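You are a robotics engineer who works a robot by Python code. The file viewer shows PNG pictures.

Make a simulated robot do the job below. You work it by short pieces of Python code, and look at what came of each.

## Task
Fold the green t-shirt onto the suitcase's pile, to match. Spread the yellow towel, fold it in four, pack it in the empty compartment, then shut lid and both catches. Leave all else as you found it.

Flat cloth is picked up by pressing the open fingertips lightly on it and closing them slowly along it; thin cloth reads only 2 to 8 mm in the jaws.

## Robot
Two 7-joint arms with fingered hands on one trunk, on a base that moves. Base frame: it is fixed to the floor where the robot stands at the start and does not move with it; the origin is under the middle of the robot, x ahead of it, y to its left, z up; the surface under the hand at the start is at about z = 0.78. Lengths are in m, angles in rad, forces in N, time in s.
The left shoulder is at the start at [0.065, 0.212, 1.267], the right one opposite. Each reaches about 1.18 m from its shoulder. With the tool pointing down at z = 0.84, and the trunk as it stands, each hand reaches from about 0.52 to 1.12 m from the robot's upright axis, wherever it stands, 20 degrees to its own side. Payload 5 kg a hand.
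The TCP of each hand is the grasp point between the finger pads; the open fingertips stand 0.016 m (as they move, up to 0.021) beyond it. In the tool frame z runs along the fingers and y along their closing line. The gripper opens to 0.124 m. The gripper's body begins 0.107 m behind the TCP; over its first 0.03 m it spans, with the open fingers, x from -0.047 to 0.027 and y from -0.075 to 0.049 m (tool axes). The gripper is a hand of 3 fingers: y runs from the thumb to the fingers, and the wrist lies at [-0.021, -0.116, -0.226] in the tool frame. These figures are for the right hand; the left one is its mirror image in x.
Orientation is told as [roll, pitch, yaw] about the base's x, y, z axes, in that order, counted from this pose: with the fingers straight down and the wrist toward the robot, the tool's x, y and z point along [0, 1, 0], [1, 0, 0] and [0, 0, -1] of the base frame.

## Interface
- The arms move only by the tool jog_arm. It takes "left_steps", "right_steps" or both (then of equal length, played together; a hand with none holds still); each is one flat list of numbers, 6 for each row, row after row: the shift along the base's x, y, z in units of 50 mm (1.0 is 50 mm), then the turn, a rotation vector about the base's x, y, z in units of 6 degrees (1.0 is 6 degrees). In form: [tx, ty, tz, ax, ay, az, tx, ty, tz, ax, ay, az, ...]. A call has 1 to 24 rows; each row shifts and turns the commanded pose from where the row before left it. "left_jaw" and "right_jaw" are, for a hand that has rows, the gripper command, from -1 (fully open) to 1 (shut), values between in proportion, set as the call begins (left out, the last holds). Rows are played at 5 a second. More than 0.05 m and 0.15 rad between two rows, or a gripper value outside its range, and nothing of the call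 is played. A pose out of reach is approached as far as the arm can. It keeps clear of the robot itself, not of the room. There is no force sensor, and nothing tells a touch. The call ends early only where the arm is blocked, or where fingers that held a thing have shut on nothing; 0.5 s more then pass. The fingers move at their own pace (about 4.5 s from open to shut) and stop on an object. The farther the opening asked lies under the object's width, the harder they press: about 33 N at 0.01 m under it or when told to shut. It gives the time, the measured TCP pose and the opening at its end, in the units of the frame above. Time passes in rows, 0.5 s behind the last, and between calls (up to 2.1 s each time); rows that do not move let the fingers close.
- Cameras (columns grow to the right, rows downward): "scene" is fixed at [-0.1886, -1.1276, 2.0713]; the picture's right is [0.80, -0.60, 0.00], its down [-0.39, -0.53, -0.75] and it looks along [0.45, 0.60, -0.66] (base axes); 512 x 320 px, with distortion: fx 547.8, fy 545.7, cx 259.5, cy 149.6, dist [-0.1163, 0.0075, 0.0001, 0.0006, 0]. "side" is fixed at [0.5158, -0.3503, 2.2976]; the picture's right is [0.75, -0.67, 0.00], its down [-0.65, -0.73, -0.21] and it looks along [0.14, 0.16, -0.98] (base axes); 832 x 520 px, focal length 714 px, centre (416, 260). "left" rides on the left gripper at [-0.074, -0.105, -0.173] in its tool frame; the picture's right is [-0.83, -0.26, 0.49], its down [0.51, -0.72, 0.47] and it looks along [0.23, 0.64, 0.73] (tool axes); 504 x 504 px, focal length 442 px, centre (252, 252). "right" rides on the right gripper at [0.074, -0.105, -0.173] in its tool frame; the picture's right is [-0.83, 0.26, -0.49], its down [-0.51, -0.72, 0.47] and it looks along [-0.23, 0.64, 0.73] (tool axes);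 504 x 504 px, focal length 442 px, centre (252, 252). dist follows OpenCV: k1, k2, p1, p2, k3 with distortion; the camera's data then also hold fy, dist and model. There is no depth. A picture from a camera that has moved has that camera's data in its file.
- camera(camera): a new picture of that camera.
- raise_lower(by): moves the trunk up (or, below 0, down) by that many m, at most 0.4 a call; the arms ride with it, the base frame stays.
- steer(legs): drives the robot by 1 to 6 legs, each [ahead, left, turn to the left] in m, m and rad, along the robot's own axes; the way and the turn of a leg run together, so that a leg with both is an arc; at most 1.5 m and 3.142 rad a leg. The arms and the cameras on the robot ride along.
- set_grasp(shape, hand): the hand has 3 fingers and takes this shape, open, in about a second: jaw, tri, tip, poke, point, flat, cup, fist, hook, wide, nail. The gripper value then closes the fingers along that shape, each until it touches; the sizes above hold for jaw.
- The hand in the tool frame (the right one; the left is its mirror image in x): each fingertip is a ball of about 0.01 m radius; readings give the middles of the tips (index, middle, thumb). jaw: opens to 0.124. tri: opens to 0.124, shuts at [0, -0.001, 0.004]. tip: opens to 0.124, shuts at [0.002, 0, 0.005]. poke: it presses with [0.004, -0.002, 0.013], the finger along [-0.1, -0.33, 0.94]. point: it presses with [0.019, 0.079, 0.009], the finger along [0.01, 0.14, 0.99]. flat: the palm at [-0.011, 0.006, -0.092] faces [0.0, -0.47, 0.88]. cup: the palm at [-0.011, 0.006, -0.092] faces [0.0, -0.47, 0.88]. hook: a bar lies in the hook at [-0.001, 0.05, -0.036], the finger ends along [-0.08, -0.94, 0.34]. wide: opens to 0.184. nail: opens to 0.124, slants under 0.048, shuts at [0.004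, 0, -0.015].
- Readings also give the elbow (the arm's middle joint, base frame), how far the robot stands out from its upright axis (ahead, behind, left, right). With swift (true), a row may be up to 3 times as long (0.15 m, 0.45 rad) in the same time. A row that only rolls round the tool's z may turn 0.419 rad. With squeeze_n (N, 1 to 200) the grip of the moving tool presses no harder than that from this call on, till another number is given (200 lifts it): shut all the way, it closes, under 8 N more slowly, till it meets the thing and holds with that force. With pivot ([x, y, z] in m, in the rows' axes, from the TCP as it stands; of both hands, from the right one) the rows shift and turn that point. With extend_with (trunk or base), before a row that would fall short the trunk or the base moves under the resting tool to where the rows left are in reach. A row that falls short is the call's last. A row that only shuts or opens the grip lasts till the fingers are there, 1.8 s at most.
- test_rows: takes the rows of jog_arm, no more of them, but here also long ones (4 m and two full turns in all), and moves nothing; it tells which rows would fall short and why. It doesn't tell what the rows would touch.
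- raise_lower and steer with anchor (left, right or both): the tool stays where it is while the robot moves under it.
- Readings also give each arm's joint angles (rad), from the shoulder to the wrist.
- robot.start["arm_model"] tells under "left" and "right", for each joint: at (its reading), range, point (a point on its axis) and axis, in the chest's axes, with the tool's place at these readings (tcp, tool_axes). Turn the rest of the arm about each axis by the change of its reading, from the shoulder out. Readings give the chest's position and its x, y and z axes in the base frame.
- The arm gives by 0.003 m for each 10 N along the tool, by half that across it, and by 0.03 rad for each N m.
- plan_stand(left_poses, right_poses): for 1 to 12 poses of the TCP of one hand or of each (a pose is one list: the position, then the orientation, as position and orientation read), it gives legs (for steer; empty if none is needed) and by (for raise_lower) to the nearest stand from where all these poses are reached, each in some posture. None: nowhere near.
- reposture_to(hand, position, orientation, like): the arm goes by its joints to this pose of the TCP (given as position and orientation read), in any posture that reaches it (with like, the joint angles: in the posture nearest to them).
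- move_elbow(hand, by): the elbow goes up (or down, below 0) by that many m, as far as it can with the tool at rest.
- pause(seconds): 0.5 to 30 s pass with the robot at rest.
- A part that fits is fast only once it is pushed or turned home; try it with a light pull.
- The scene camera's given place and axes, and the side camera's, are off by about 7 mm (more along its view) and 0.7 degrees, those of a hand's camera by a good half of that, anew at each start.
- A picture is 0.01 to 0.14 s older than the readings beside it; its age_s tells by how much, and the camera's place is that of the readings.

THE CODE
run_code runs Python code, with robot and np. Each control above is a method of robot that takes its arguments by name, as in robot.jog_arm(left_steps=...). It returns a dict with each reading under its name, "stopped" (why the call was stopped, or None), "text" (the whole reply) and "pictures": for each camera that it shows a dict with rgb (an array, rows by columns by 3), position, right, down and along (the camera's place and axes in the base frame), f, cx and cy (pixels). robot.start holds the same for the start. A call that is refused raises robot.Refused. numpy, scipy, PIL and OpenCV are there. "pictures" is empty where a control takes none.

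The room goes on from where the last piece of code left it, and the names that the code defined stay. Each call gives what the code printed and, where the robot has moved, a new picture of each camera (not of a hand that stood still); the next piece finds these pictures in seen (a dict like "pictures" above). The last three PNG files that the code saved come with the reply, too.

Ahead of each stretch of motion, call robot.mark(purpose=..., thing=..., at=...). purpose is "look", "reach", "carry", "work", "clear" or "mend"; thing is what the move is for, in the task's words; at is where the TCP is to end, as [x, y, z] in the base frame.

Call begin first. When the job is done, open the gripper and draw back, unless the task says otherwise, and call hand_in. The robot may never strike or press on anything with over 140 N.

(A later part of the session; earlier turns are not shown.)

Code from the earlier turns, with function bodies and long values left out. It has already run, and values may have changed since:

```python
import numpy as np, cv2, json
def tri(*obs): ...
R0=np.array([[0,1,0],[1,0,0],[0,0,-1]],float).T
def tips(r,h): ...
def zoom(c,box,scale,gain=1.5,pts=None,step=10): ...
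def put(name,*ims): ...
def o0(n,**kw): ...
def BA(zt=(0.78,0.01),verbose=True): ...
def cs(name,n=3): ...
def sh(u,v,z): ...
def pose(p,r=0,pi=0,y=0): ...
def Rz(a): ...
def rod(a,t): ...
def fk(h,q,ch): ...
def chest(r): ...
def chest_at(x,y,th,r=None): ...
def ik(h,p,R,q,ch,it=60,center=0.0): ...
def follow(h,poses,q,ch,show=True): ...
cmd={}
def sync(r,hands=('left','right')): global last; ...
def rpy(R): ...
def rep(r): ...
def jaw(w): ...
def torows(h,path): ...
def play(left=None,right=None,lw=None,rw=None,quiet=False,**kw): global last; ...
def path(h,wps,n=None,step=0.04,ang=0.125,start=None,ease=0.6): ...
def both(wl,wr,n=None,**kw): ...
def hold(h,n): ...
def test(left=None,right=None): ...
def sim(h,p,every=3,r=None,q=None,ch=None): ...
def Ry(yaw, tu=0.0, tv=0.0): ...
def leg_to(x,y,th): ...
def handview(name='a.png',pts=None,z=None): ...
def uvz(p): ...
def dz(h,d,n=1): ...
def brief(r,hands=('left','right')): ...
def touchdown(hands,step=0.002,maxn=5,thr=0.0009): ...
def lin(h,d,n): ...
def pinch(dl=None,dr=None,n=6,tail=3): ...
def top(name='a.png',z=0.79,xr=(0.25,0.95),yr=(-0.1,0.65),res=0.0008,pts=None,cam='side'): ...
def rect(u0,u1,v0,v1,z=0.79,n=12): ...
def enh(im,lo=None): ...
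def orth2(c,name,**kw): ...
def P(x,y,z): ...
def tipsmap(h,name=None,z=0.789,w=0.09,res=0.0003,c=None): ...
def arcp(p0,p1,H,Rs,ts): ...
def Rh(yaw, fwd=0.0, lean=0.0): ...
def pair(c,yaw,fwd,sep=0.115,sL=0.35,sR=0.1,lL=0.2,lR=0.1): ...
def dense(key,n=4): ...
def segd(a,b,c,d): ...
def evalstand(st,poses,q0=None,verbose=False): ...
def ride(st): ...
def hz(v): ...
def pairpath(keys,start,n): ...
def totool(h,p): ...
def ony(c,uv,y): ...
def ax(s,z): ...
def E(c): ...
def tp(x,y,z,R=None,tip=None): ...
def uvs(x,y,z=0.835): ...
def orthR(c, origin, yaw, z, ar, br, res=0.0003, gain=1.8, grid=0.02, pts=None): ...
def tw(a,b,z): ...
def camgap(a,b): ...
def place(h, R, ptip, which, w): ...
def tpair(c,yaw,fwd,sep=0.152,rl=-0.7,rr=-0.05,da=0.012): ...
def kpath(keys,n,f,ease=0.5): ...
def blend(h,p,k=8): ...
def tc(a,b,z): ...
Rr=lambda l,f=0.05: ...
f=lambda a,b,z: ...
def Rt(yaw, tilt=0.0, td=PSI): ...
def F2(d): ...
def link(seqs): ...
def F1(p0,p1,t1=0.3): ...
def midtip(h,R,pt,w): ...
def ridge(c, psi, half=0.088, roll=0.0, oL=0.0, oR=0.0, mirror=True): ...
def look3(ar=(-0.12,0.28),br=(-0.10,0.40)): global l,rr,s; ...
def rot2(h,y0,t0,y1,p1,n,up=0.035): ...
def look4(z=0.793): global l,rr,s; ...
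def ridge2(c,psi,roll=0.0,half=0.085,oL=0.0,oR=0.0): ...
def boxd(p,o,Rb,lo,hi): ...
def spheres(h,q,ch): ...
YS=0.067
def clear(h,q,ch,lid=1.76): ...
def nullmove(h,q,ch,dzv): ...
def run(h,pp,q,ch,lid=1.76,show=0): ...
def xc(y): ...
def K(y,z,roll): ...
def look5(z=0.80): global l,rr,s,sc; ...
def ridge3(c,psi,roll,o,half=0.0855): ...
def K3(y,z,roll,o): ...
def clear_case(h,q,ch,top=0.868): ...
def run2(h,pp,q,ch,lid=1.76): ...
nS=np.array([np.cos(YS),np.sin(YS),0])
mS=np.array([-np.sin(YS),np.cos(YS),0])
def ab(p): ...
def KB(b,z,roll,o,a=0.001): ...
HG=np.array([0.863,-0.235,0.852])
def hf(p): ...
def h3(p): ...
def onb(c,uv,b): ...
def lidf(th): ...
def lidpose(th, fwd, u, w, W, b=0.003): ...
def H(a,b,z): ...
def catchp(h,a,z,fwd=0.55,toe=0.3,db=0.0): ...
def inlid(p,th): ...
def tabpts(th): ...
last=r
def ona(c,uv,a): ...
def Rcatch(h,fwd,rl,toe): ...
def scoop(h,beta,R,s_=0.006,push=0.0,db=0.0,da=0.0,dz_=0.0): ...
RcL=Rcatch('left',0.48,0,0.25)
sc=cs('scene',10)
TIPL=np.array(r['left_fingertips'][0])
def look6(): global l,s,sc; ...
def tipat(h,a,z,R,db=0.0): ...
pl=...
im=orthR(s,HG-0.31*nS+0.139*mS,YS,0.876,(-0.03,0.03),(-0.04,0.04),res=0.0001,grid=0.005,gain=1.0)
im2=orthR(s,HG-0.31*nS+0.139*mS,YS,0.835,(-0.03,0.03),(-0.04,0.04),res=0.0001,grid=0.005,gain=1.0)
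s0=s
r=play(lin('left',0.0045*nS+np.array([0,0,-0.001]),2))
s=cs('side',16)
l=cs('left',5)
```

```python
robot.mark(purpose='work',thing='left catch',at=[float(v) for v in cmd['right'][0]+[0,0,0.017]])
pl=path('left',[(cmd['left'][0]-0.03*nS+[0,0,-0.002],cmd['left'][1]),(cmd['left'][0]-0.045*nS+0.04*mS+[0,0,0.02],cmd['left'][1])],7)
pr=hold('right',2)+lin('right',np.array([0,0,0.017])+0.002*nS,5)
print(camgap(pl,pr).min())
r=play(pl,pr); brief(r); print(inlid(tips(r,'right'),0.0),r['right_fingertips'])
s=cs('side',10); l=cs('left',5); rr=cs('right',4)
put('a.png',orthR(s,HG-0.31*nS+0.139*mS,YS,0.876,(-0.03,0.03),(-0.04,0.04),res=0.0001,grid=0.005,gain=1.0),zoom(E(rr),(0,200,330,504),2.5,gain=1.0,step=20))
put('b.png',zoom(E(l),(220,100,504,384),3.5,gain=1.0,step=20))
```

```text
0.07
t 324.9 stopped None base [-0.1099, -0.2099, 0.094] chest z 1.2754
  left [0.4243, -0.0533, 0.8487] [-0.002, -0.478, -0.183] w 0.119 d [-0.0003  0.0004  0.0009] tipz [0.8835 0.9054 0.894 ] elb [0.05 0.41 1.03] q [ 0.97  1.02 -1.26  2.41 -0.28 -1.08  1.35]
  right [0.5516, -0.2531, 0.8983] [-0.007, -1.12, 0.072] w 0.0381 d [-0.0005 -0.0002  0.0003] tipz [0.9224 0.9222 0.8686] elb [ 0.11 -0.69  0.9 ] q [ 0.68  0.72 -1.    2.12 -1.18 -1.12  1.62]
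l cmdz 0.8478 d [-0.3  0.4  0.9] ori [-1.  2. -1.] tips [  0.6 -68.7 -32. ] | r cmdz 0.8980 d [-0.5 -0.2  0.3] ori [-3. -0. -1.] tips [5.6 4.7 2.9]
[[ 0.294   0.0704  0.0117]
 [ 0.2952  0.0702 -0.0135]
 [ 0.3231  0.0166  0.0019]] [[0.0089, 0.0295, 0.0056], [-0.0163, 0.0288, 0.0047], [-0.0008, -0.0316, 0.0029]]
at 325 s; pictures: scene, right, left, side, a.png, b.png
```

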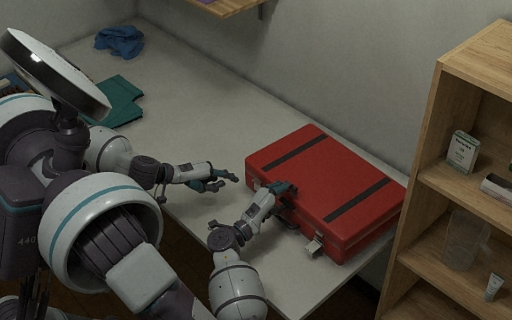

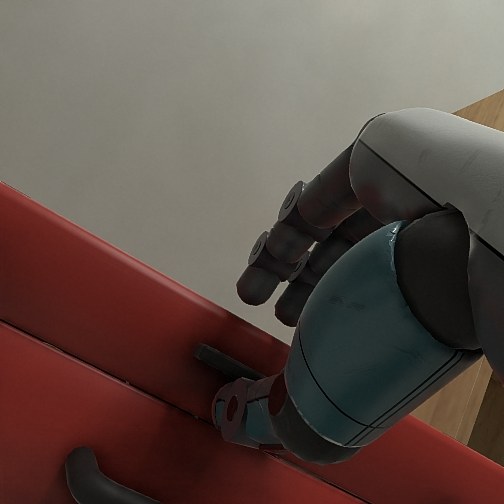

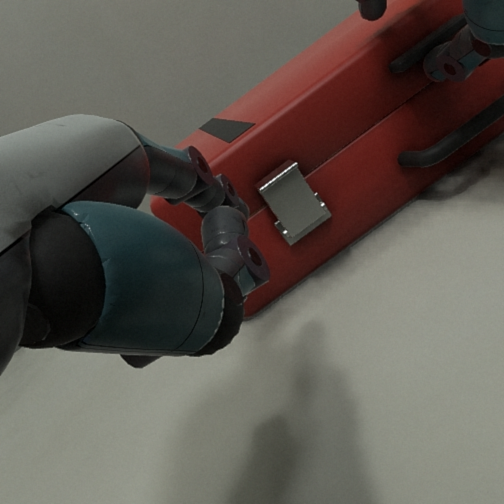

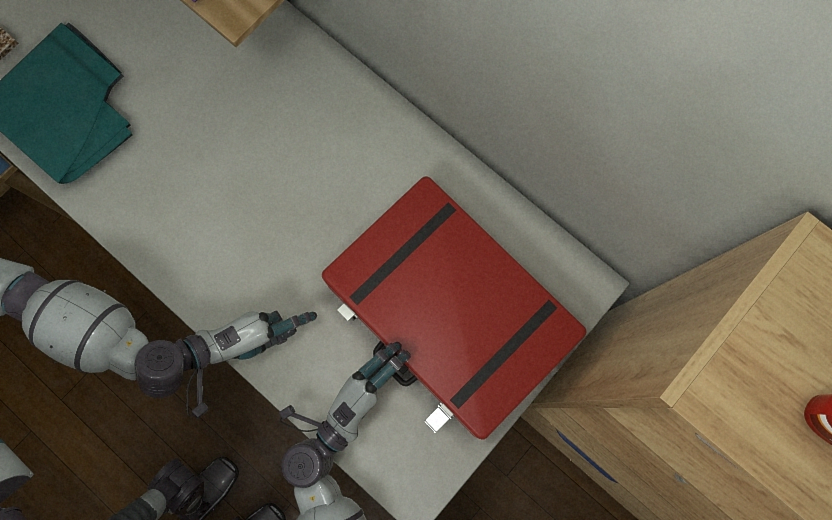

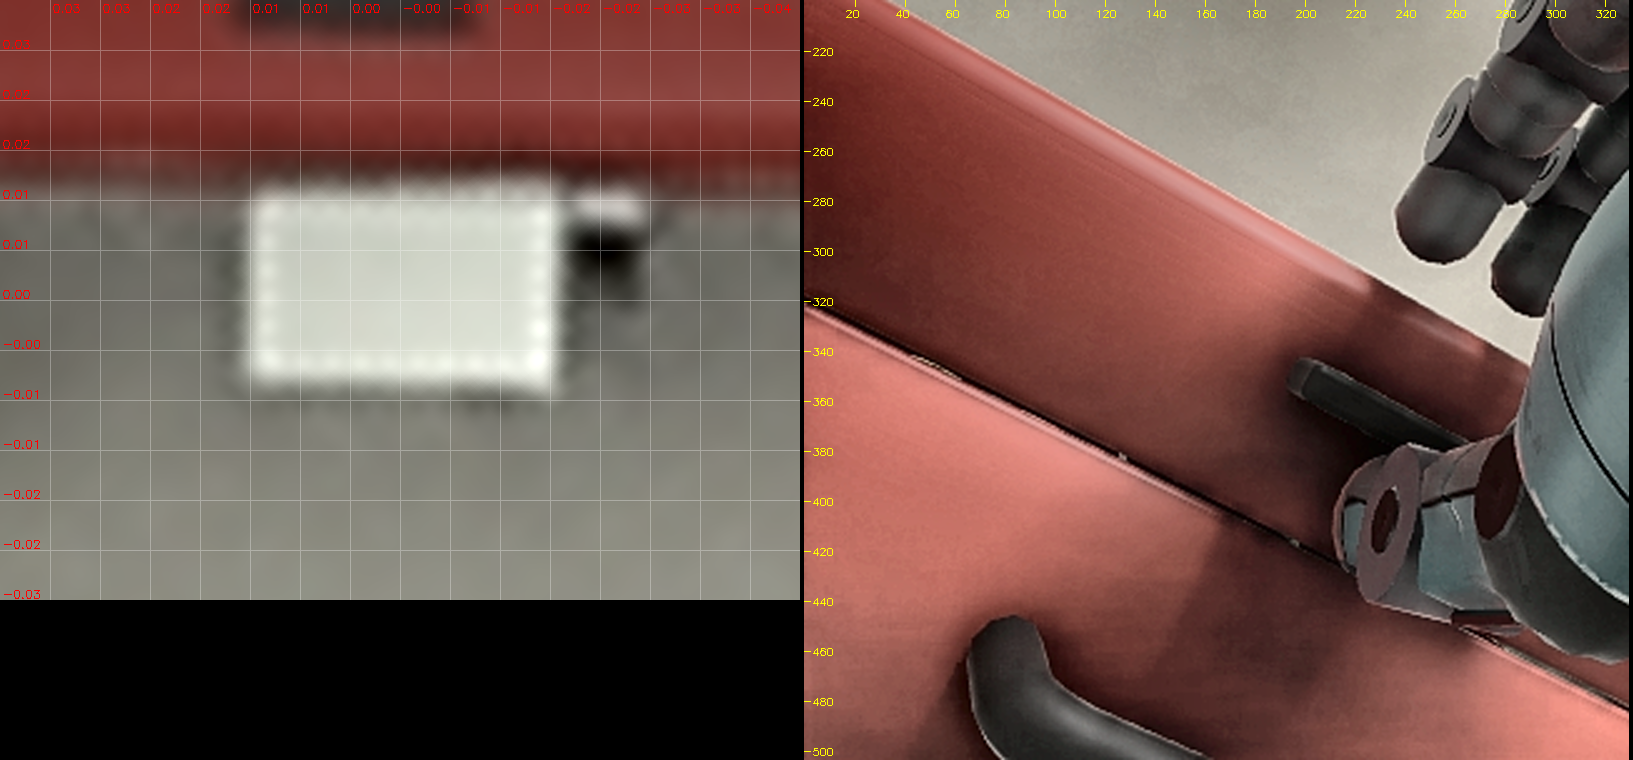

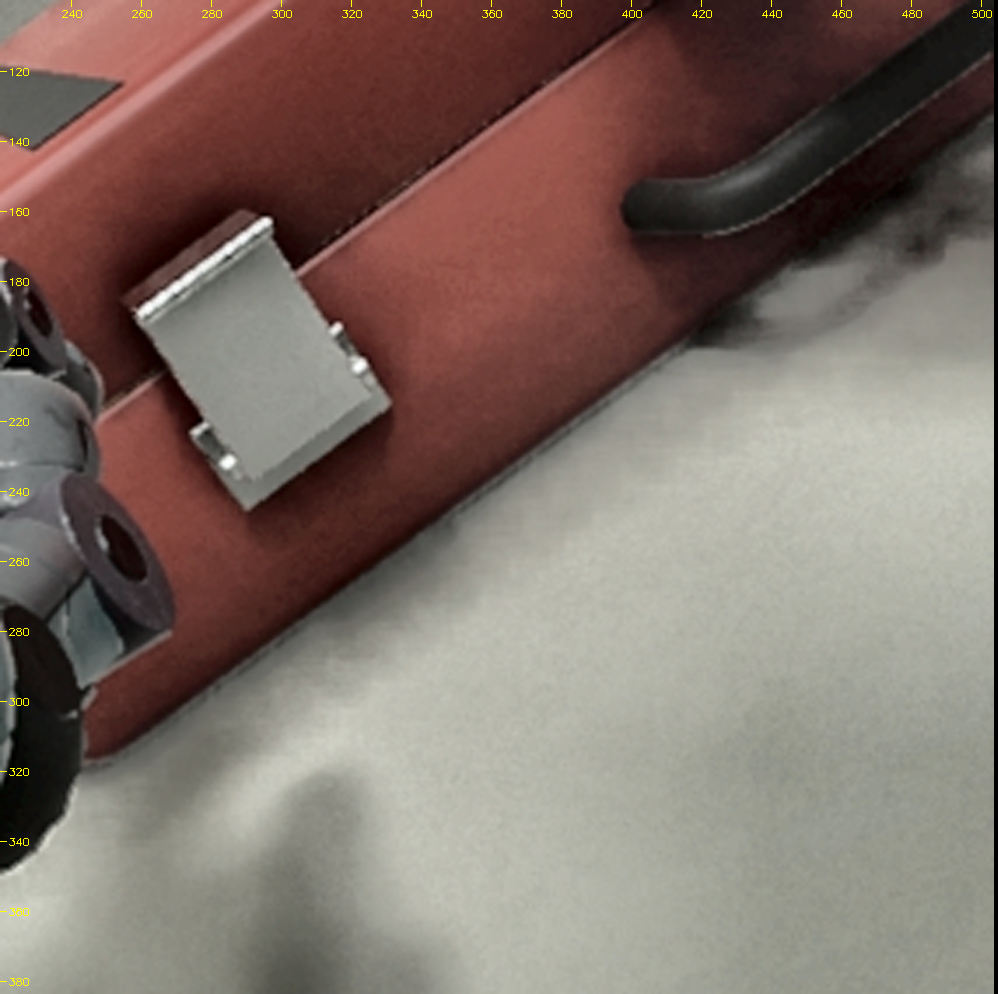

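```python
r=play(right=dz('right',0.006,2)); brief(r,['right']); print(inlid(tips(r,'right'),0.0),r['right_fingertips'])
l0=l; l=cs('left',5); rr=cs('right',4)
put('a.png',zoom(E(l0),(240,110,420,290),4.5,gain=1.0,step=20),zoom(E(l),(240,110,420,290),4.5,gain=1.0,step=20))
put('b.png',zoom(E(rr),(0,200,330,504),2.5,gain=1.0,step=20))
```

```text
t 325.9 stopped None base [-0.1099, -0.2099, 0.094] chest z 1.2756
  left [0.4245, -0.0533, 0.8485] [0.0, -0.478, -0.183] w 0.119 d [-0.0001  0.0004  0.0007] tipz [0.8832 0.9052 0.8938] elb [0.05 0.41 1.03] q [ 0.97  1.02 -1.26  2.41 -0.28 -1.08  1.35]
  right [0.5521, -0.2533, 0.9035] [-0.007, -1.122, 0.072] w 0.0403 d [-0.     -0.0004 -0.0005] tipz [0.9276 0.9275 0.8703] elb [ 0.12 -0.7   0.91] q [ 0.7   0.72 -1.01  2.13 -1.17 -1.13  1.61]
r cmdz 0.9040 d [-0.  -0.4 -0.5] ori [-3. -2. -1.] tips [5.6 4.7 3.7]
[[ 0.2936  0.0756  0.0115]
 [ 0.2947  0.0755 -0.0137]
 [ 0.3233  0.0183  0.0026]] [[0.0089, 0.0295, 0.0056], [-0.0163, 0.0288, 0.0047], [0.0001, -0.0351, 0.0037]]
at 326 s; pictures: scene, right, side, a.png, b.png
```

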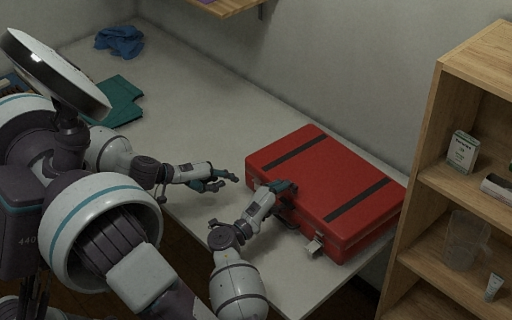

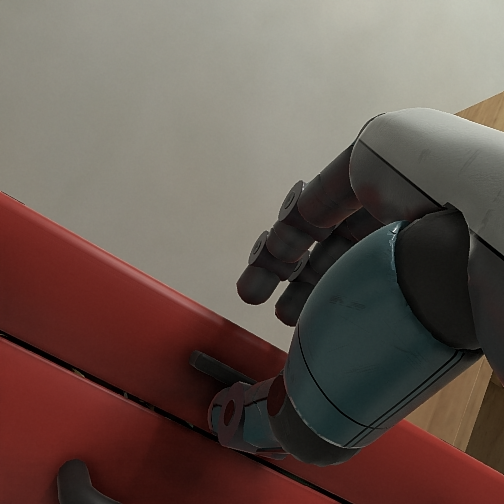

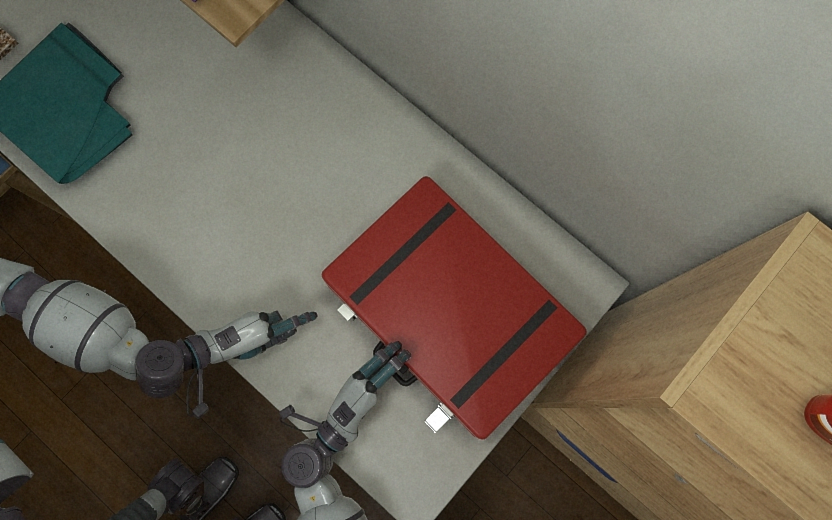

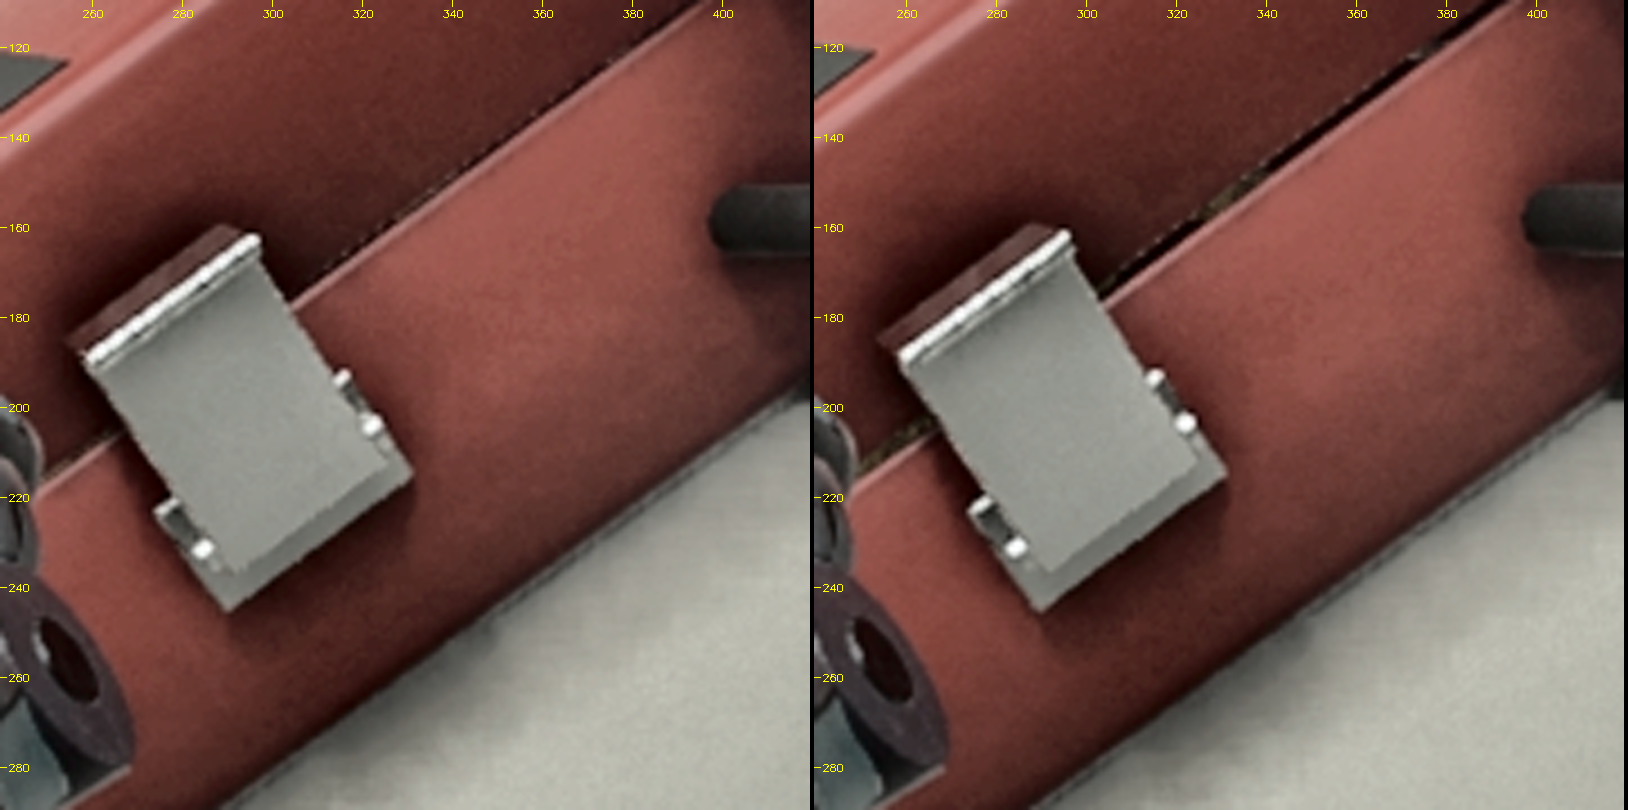

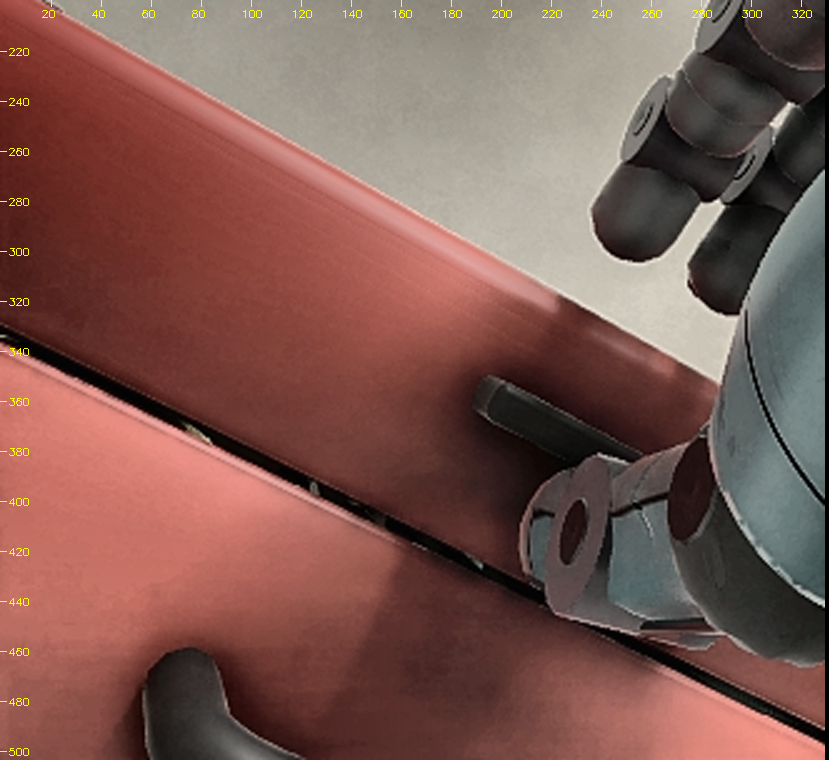

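```python
RcR=Rcatch('right',0.5,0,0.25)
p0,R_=cmd['right']
hov=tipat('right',-0.385,0.91,RcR)
pr=path('right',[(p0+[0,0,-0.012]-0.004*nS,R_),(p0+[0,0,-0.012]-0.04*nS-0.01*mS,Rh(YS+0.03,1.05)@R0),hov],12)
print(run('right',pr,np.array(last['right_joint angles']),chest(last),lid=3.0,show=4)[1:],camgap([cmd['left']]*len(pr),pr).min(),hov[0])
print([h3(p+R@np.array([0,-0.031,0.004])).tolist() for p,R in pr])
robot.mark(purpose='reach',thing='right catch',at=[float(v) for v in tipat('right',-0.365,0.801,RcR)[0]])
r=play(right=pr)
r=robot.set_grasp(shape='point',hand='right'); last=r; print(r['right_fingertips'])
rr=cs('right',5); s=cs('side',10)
put('a.png',zoom(E(rr),(0,100,400,504),2.4,gain=1.0,step=20))
```

```text
r [ 0.548 -0.253  0.892] [ 0.68  0.72 -1.02  2.12 -1.19 -1.13  1.63] elb [ 0.11 -0.69  0.9 ] wr [ 0.3  -0.29  0.89] [0.596 0.384 0.359 0.045]
    r [ 0.486 -0.289  0.891] [ 0.62  0.9  -1.01  2.32 -0.96 -1.11  1.54] elb [ 0.09 -0.76  0.95] wr [ 0.24 -0.35  0.93] [0.642 0.437 0.37  0.107]
    r [ 0.436 -0.383  0.88 ] [ 0.6   1.28 -0.96  2.47 -0.58 -0.95  1.6 ] elb [ 0.06 -0.86  1.11] wr [ 0.22 -0.46  1.  ] [0.729 0.465 0.343 0.16 ]
    r [ 0.43  -0.439  0.873] [ 0.61  1.48 -0.94  2.45 -0.45 -0.78  1.68] elb [ 0.05 -0.88  1.2 ] wr [ 0.24 -0.52  1.02] [0.775 0.461 0.319 0.159]
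(array([0.596, 0.384, 0.319, 0.045]), np.float64(0.04), np.float64(0.0002)) 0.105 [ 0.43   -0.4385  0.8728]
[[-0.3251, 0.003, 0.8624], [-0.3374, 0.001, 0.8626], [-0.3585, -0.0051, 0.863], [-0.376, -0.0151, 0.8636], [-0.3955, -0.0298, 0.8637], [-0.4155, -0.0495, 0.8633], [-0.4336, -0.0732, 0.8621], [-0.448, -0.0987, 0.8605], [-0.4581, -0.1234, 0.8588], [-0.4643, -0.1452, 0.8572], [-0.468, -0.1638, 0.8558], [-0.4701, -0.1803, 0.8544]]
t 328.8 stopped None base [-0.1099, -0.2099, 0.094] chest z 1.2759
  left [0.4242, -0.0532, 0.8482] [0.0, -0.478, -0.183] w 0.119 d [-0.0004  0.0005  0.0004] tipz [0.8829 0.9049 0.8935] elb [0.05 0.41 1.03] q [ 0.97  1.02 -1.26  2.41 -0.28 -1.08  1.35]
  right [0.4302, -0.4387, 0.8738] [-0.002, -0.506, 0.316] w 0.0388 d [ 0.0002 -0.0002  0.001 ] tipz [0.8832 0.8837 0.8557] elb [ 0.05 -0.88  1.2 ] q [ 0.58  1.48 -0.92  2.45 -0.46 -0.78  1.69]
[[0.0194, 0.0825, -0.002], [-0.014, -0.0088, -0.0643], [0.0238, 0.0405, -0.0333]]
at 330 s; pictures: scene, right, side, a.png
```

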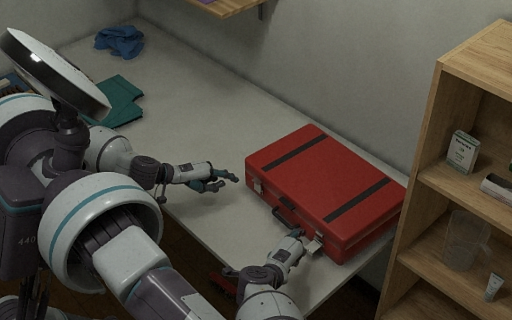

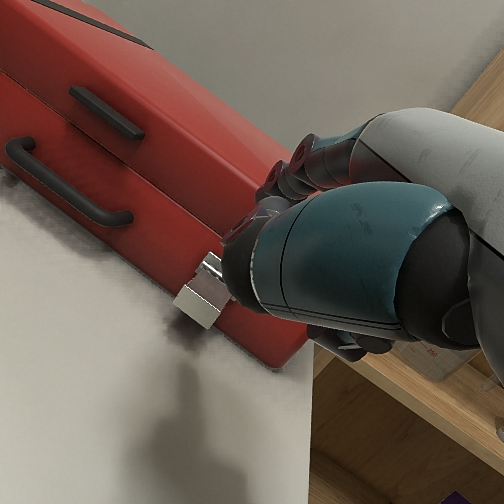

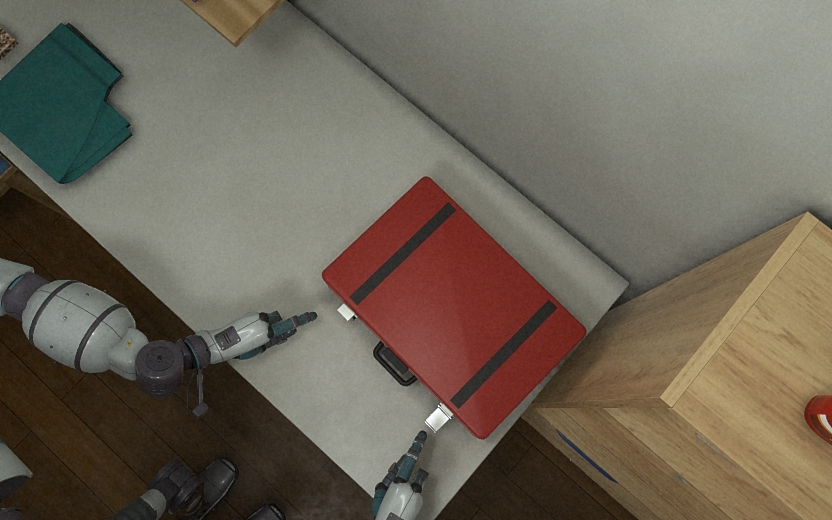

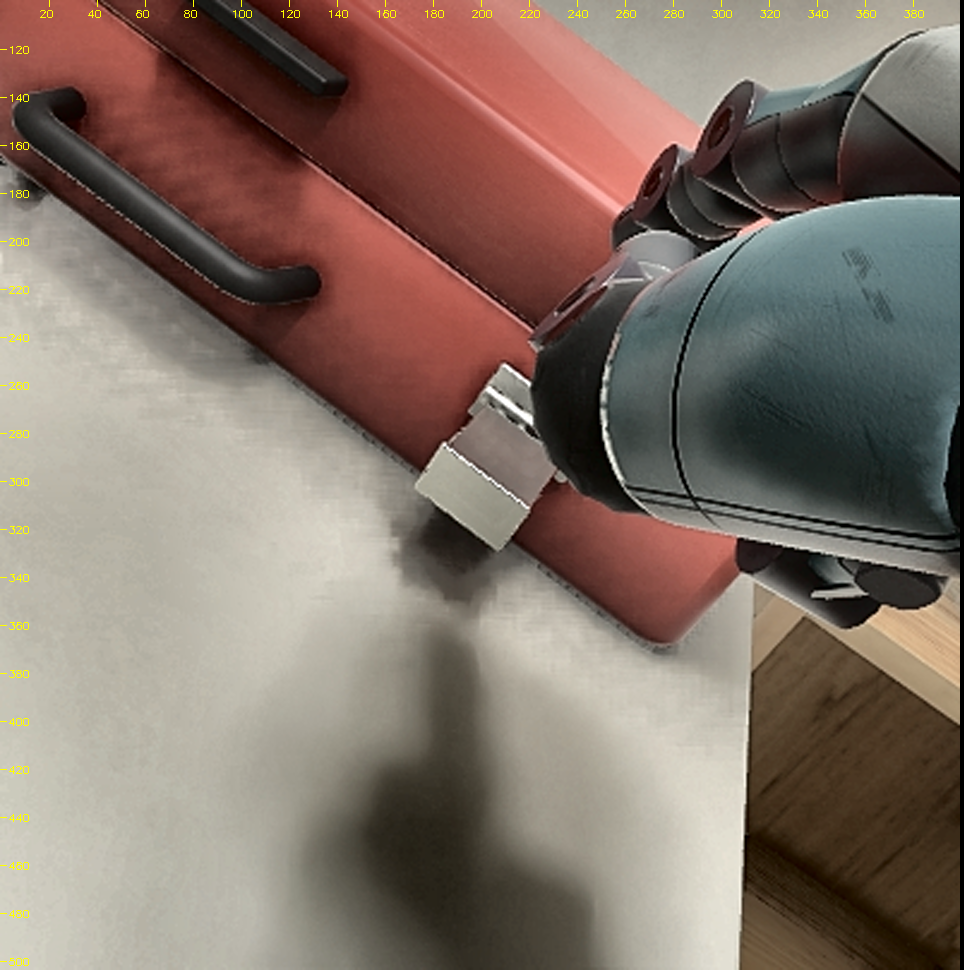

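```python
put('c.png',zoom(s,(415,395,465,442),12,step=5))
for nm,obs in(('hook top L',[(rr,(184.5,284)),(s,(424,422.5))]),('hook top R',[(rr,(220,310.5)),(s,(435.2,432.8))])):
    p,e=tri(*obs); print(nm,h3(p),np.round(e,4))
for a in(-0.353,-0.356): print(a,'lip',h3(ona(rr,(172,301),a)),h3(ona(rr,(207,329),a)),'hook',h3(ona(rr,(184.5,284),a-0.002)),h3(ona(rr,(220,310.5),a-0.002)))
print('foot',h3(ona(rr,(140,272),-0.303)),'seam',h3(ona(rr,(200,217),-0.303)))
TIPR=np.array([0.019,0.079,-0.001])
pr=path('right',[tipat('right',-0.388,0.84,RcR),tipat('right',-0.376,0.803,RcR)],7)
print(run('right',pr,np.array(last['right_joint angles']),chest(last),lid=3.0)[1:])
r=play(right=pr); brief(r,['right']); print(h3(tips(r,'right')[0]),r['right_fingertips'])
def look7():
    global sc,s,rr
    sc=cs('scene',10); s=cs('side',8); rr=cs('right',5)
    put('a.png',zoom(sc,(280,220,340,280),13,step=10,pts=tips(last,'right')[:1]),zoom(s,(400,390,470,460),11,step=10,pts=tips(last,'right')[:1]))
    put('b.png',zoom(E(rr),(170,100,370,300),4.5,gain=1.0,step=20))
look7()
```

```text
hook top L [-0.3552 -0.1231  0.8266] [0.0023 0.0023]
hook top R [-0.3538 -0.1539  0.8255] [0.0017 0.0017]
-0.353 lip [-0.353  -0.1202  0.8082] [-0.353  -0.1527  0.8066] hook [-0.355  -0.1208  0.8263] [-0.355  -0.1522  0.826 ]
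-0.356 lip [-0.356  -0.1204  0.8099] [-0.356  -0.1526  0.8084] hook [-0.358  -0.1211  0.8279] [-0.358  -0.1521  0.8276]
foot [-0.303  -0.0793  0.7833] seam [-0.303  -0.0961  0.8554]
(array([0.779, 0.438, 0.311, 0.05 ]), np.float64(0.08), np.float64(0.0002))
t 332.2 stopped None base [-0.1099, -0.2099, 0.094] chest z 1.275
  left [0.4244, -0.0533, 0.8484] [0.0, -0.476, -0.183] w 0.119 d [-0.0002  0.0004  0.0006] tipz [0.883  0.9052 0.8937] elb [0.05 0.41 1.03] q [ 0.97  1.02 -1.26  2.41 -0.28 -1.08  1.35]
  right [0.4378, -0.4387, 0.7639] [-0.002, -0.506, 0.314] w 0.119 d [ 0.0001 -0.0003 -0.0003] tipz [0.8022 0.8203 0.811 ] elb [ 0.05 -0.86  1.12] q [ 0.53  1.31 -0.99  2.24 -0.68 -0.73  1.76]
r cmdz 0.7642 d [ 0.1 -0.3 -0.3] ori [ 0. -6. -4.] tips [ -0.8 -69.1 -33.2]
[-0.3771 -0.1397  0.8022] [[0.0192, 0.0776, -0.0008], [-0.0141, -0.0084, -0.0691], [0.0235, 0.0373, -0.0332]]
at 332 s; pictures: scene, right, side, c.png, a.png, b.png
```

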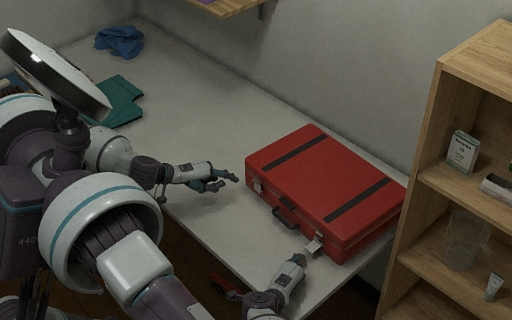

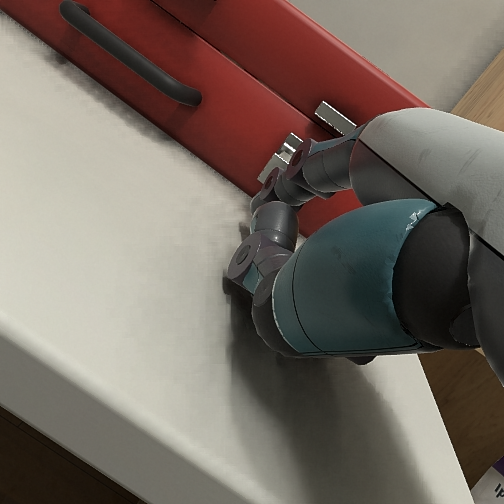

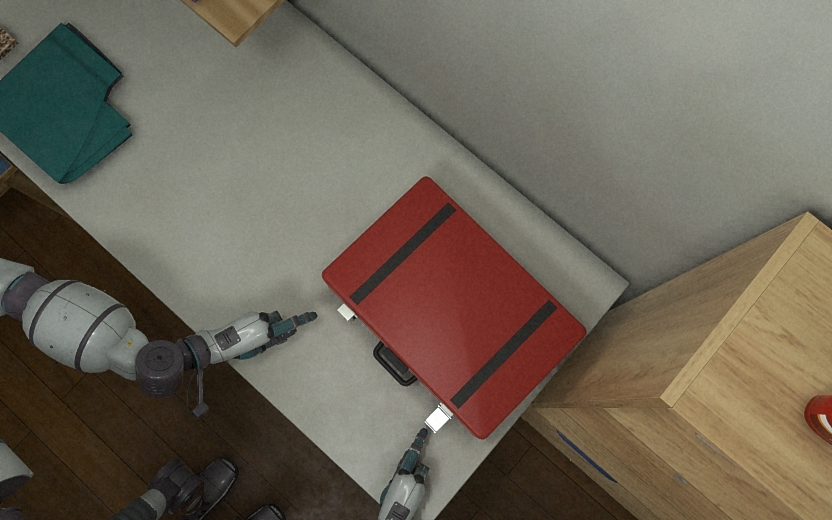

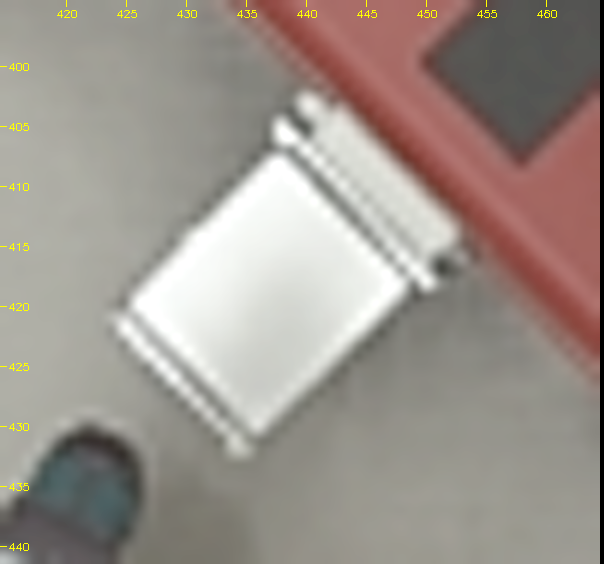

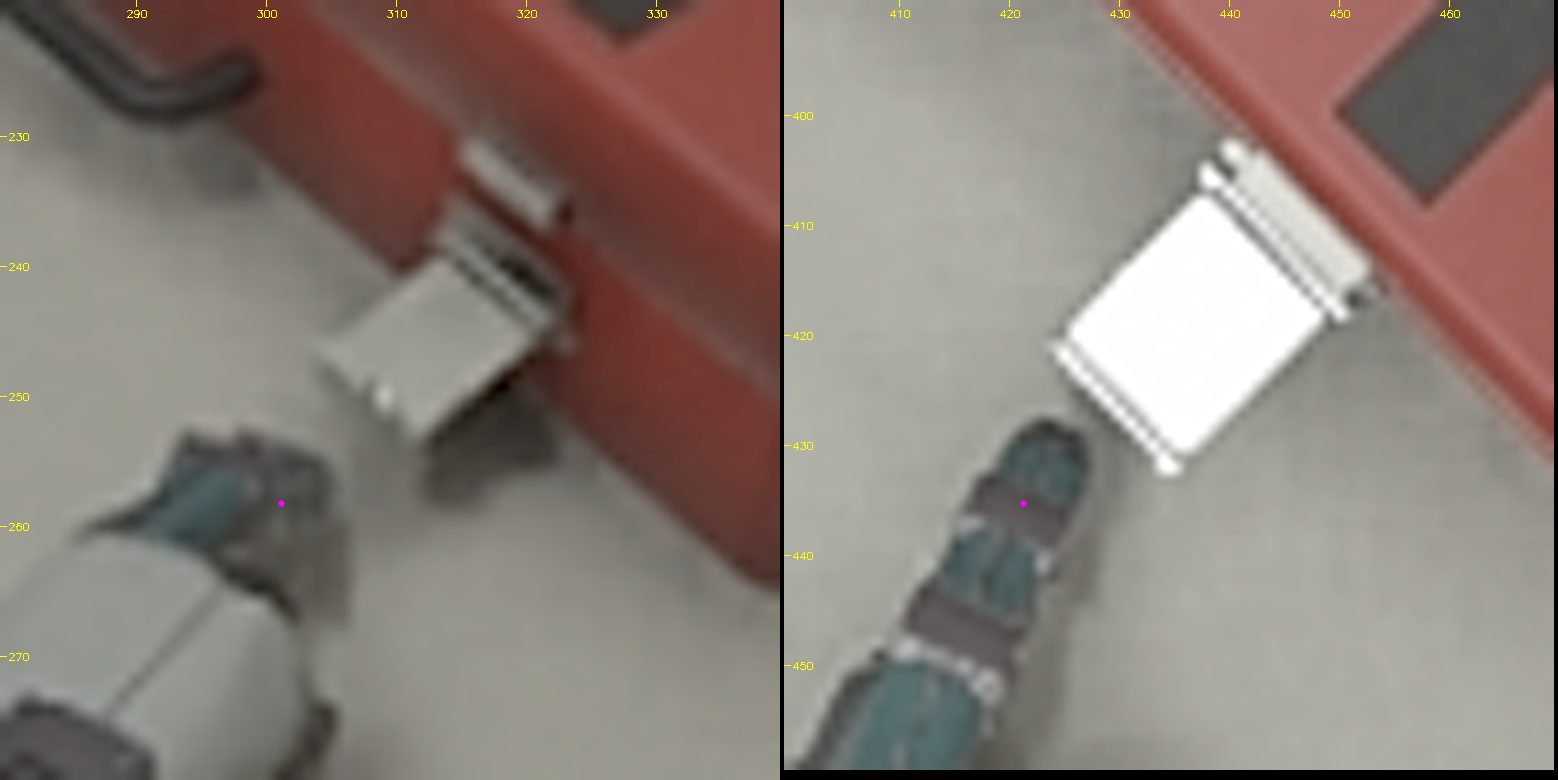

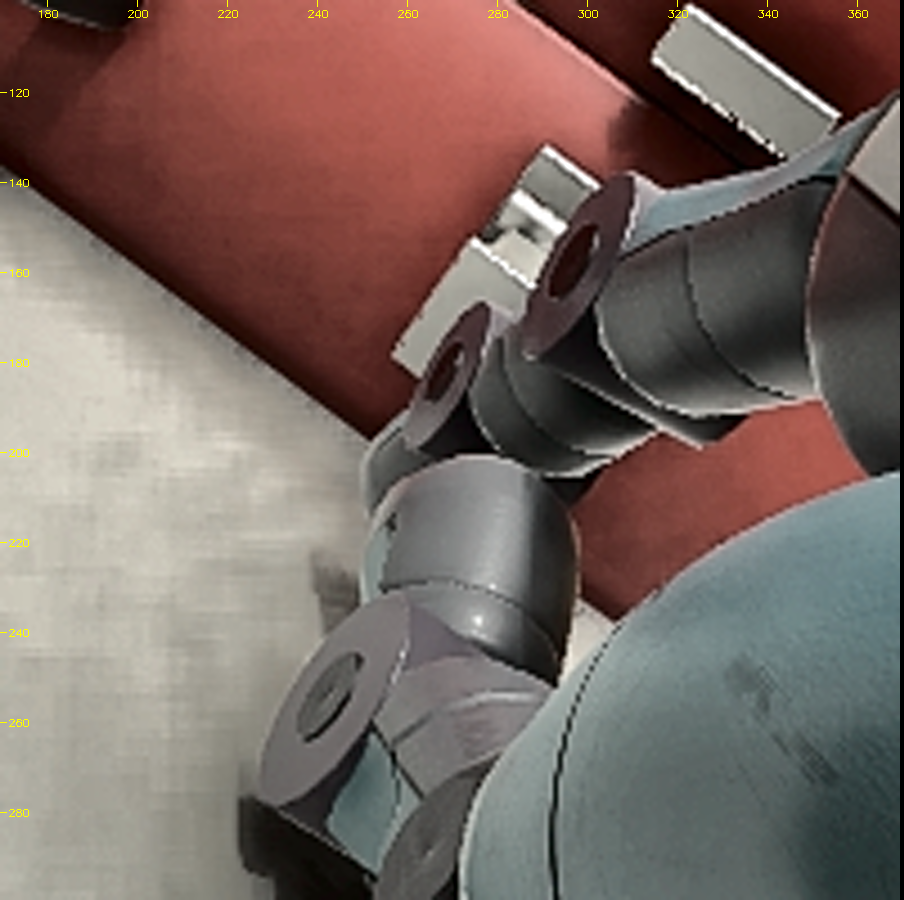

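```python
for a in(-0.355,-0.36): print(a,'lip',h3(ona(rr,(256.5,179),a)),'hook',h3(ona(rr,(274.5,152),a-0.002)),'barrel',h3(ona(rr,(283,143.5),a+0.042)),'foot',h3(ona(rr,(220,174),a+0.052)))
im=orthR(s,HG-0.36*nS-0.139*mS,YS,0.803,(-0.04,0.06),(-0.04,0.04),res=0.0001,grid=0.005,gain=1.2,pts=tips(last,'right')[:1])
put('a.png',im)
```

```text
-0.355 lip [-0.355  -0.122   0.8094] hook [-0.357  -0.1219  0.8295] barrel [-0.313  -0.1195  0.8321] foot [-0.303  -0.0928  0.7857]
-0.36 lip [-0.36   -0.1224  0.8104] hook [-0.362  -0.1223  0.8301] barrel [-0.318  -0.1199  0.8326] foot [-0.308  -0.0936  0.7869]
at 332 s; pictures: a.png
```

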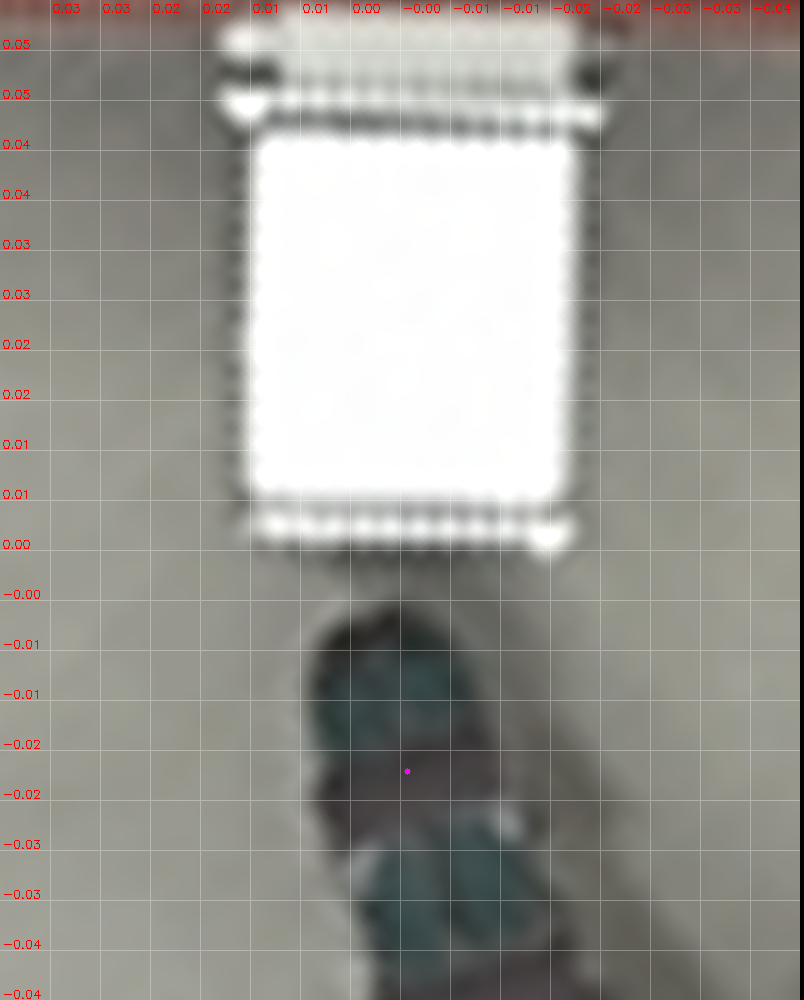

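```python
TIPR=np.array(r['right_fingertips'][0]); CH=np.array([-0.3176,0.8315]); RE=0.0452
pr=[tipat('right',-0.369,0.7995,RcR)]+[scoop('right',np.radians(b),RcR,s_=s_,push=pu) for b,s_,pu in((119,0.0068,-0.001),(118,0.0072,0.0005),(115.5,0.0076,0.001),(112.5,0.008,0.0012),(109.5,0.0085,0.0014),(106,0.009,0.0015),(102.5,0.0095,0.0015),(99,0.010,0.0015),(95,0.0105,0.0015))]
print([h3(p+R@TIPR).tolist() for p,R in pr])
robot.mark(purpose='work',thing='right catch',at=[float(v) for v in scoop('right',np.radians(12),RcR)[0]])
r=play(right=pr); brief(r,['right']); print(h3(tips(r,'right')[0]),r['right_fingertips']); look7()
```

```text
[[-0.369, -0.139, 0.7995], [-0.3617, -0.139, 0.7979], [-0.3606, -0.139, 0.7992], [-0.3608, -0.139, 0.8009], [-0.3614, -0.139, 0.8029], [-0.3618, -0.139, 0.8048], [-0.3623, -0.139, 0.8071], [-0.3627, -0.139, 0.8093], [-0.3629, -0.139, 0.8116], [-0.363, -0.139, 0.8144]]
t 334.7 stopped None base [-0.1098, -0.2099, 0.094] chest z 1.2751
  left [0.4243, -0.0531, 0.8484] [0.0, -0.478, -0.183] w 0.119 d [-0.0003  0.0006  0.0006] tipz [0.8831 0.9051 0.8937] elb [0.05 0.41 1.03] q [ 0.97  1.02 -1.26  2.41 -0.28 -1.08  1.35]
  right [0.452, -0.4374, 0.7761] [-0.004, -0.508, 0.318] w 0.0 d [ 0.0002 -0.0001 -0.0004] tipz [0.8159 0.8324 0.8232] elb [ 0.06 -0.86  1.12] q [ 0.56  1.31 -0.97  2.25 -0.62 -0.72  1.72]
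r cmdz 0.7765 d [ 0.2 -0.1 -0.4] ori [-1. -9. -1.] tips [ -1.  -69.1 -33.2]
[-0.3606 -0.1401  0.8159] [[0.0176, 0.0801, -0.001], [-0.0141, -0.0084, -0.0691], [0.0235, 0.0373, -0.0332]]
at 335 s; pictures: scene, right, side, a.png, b.png
```

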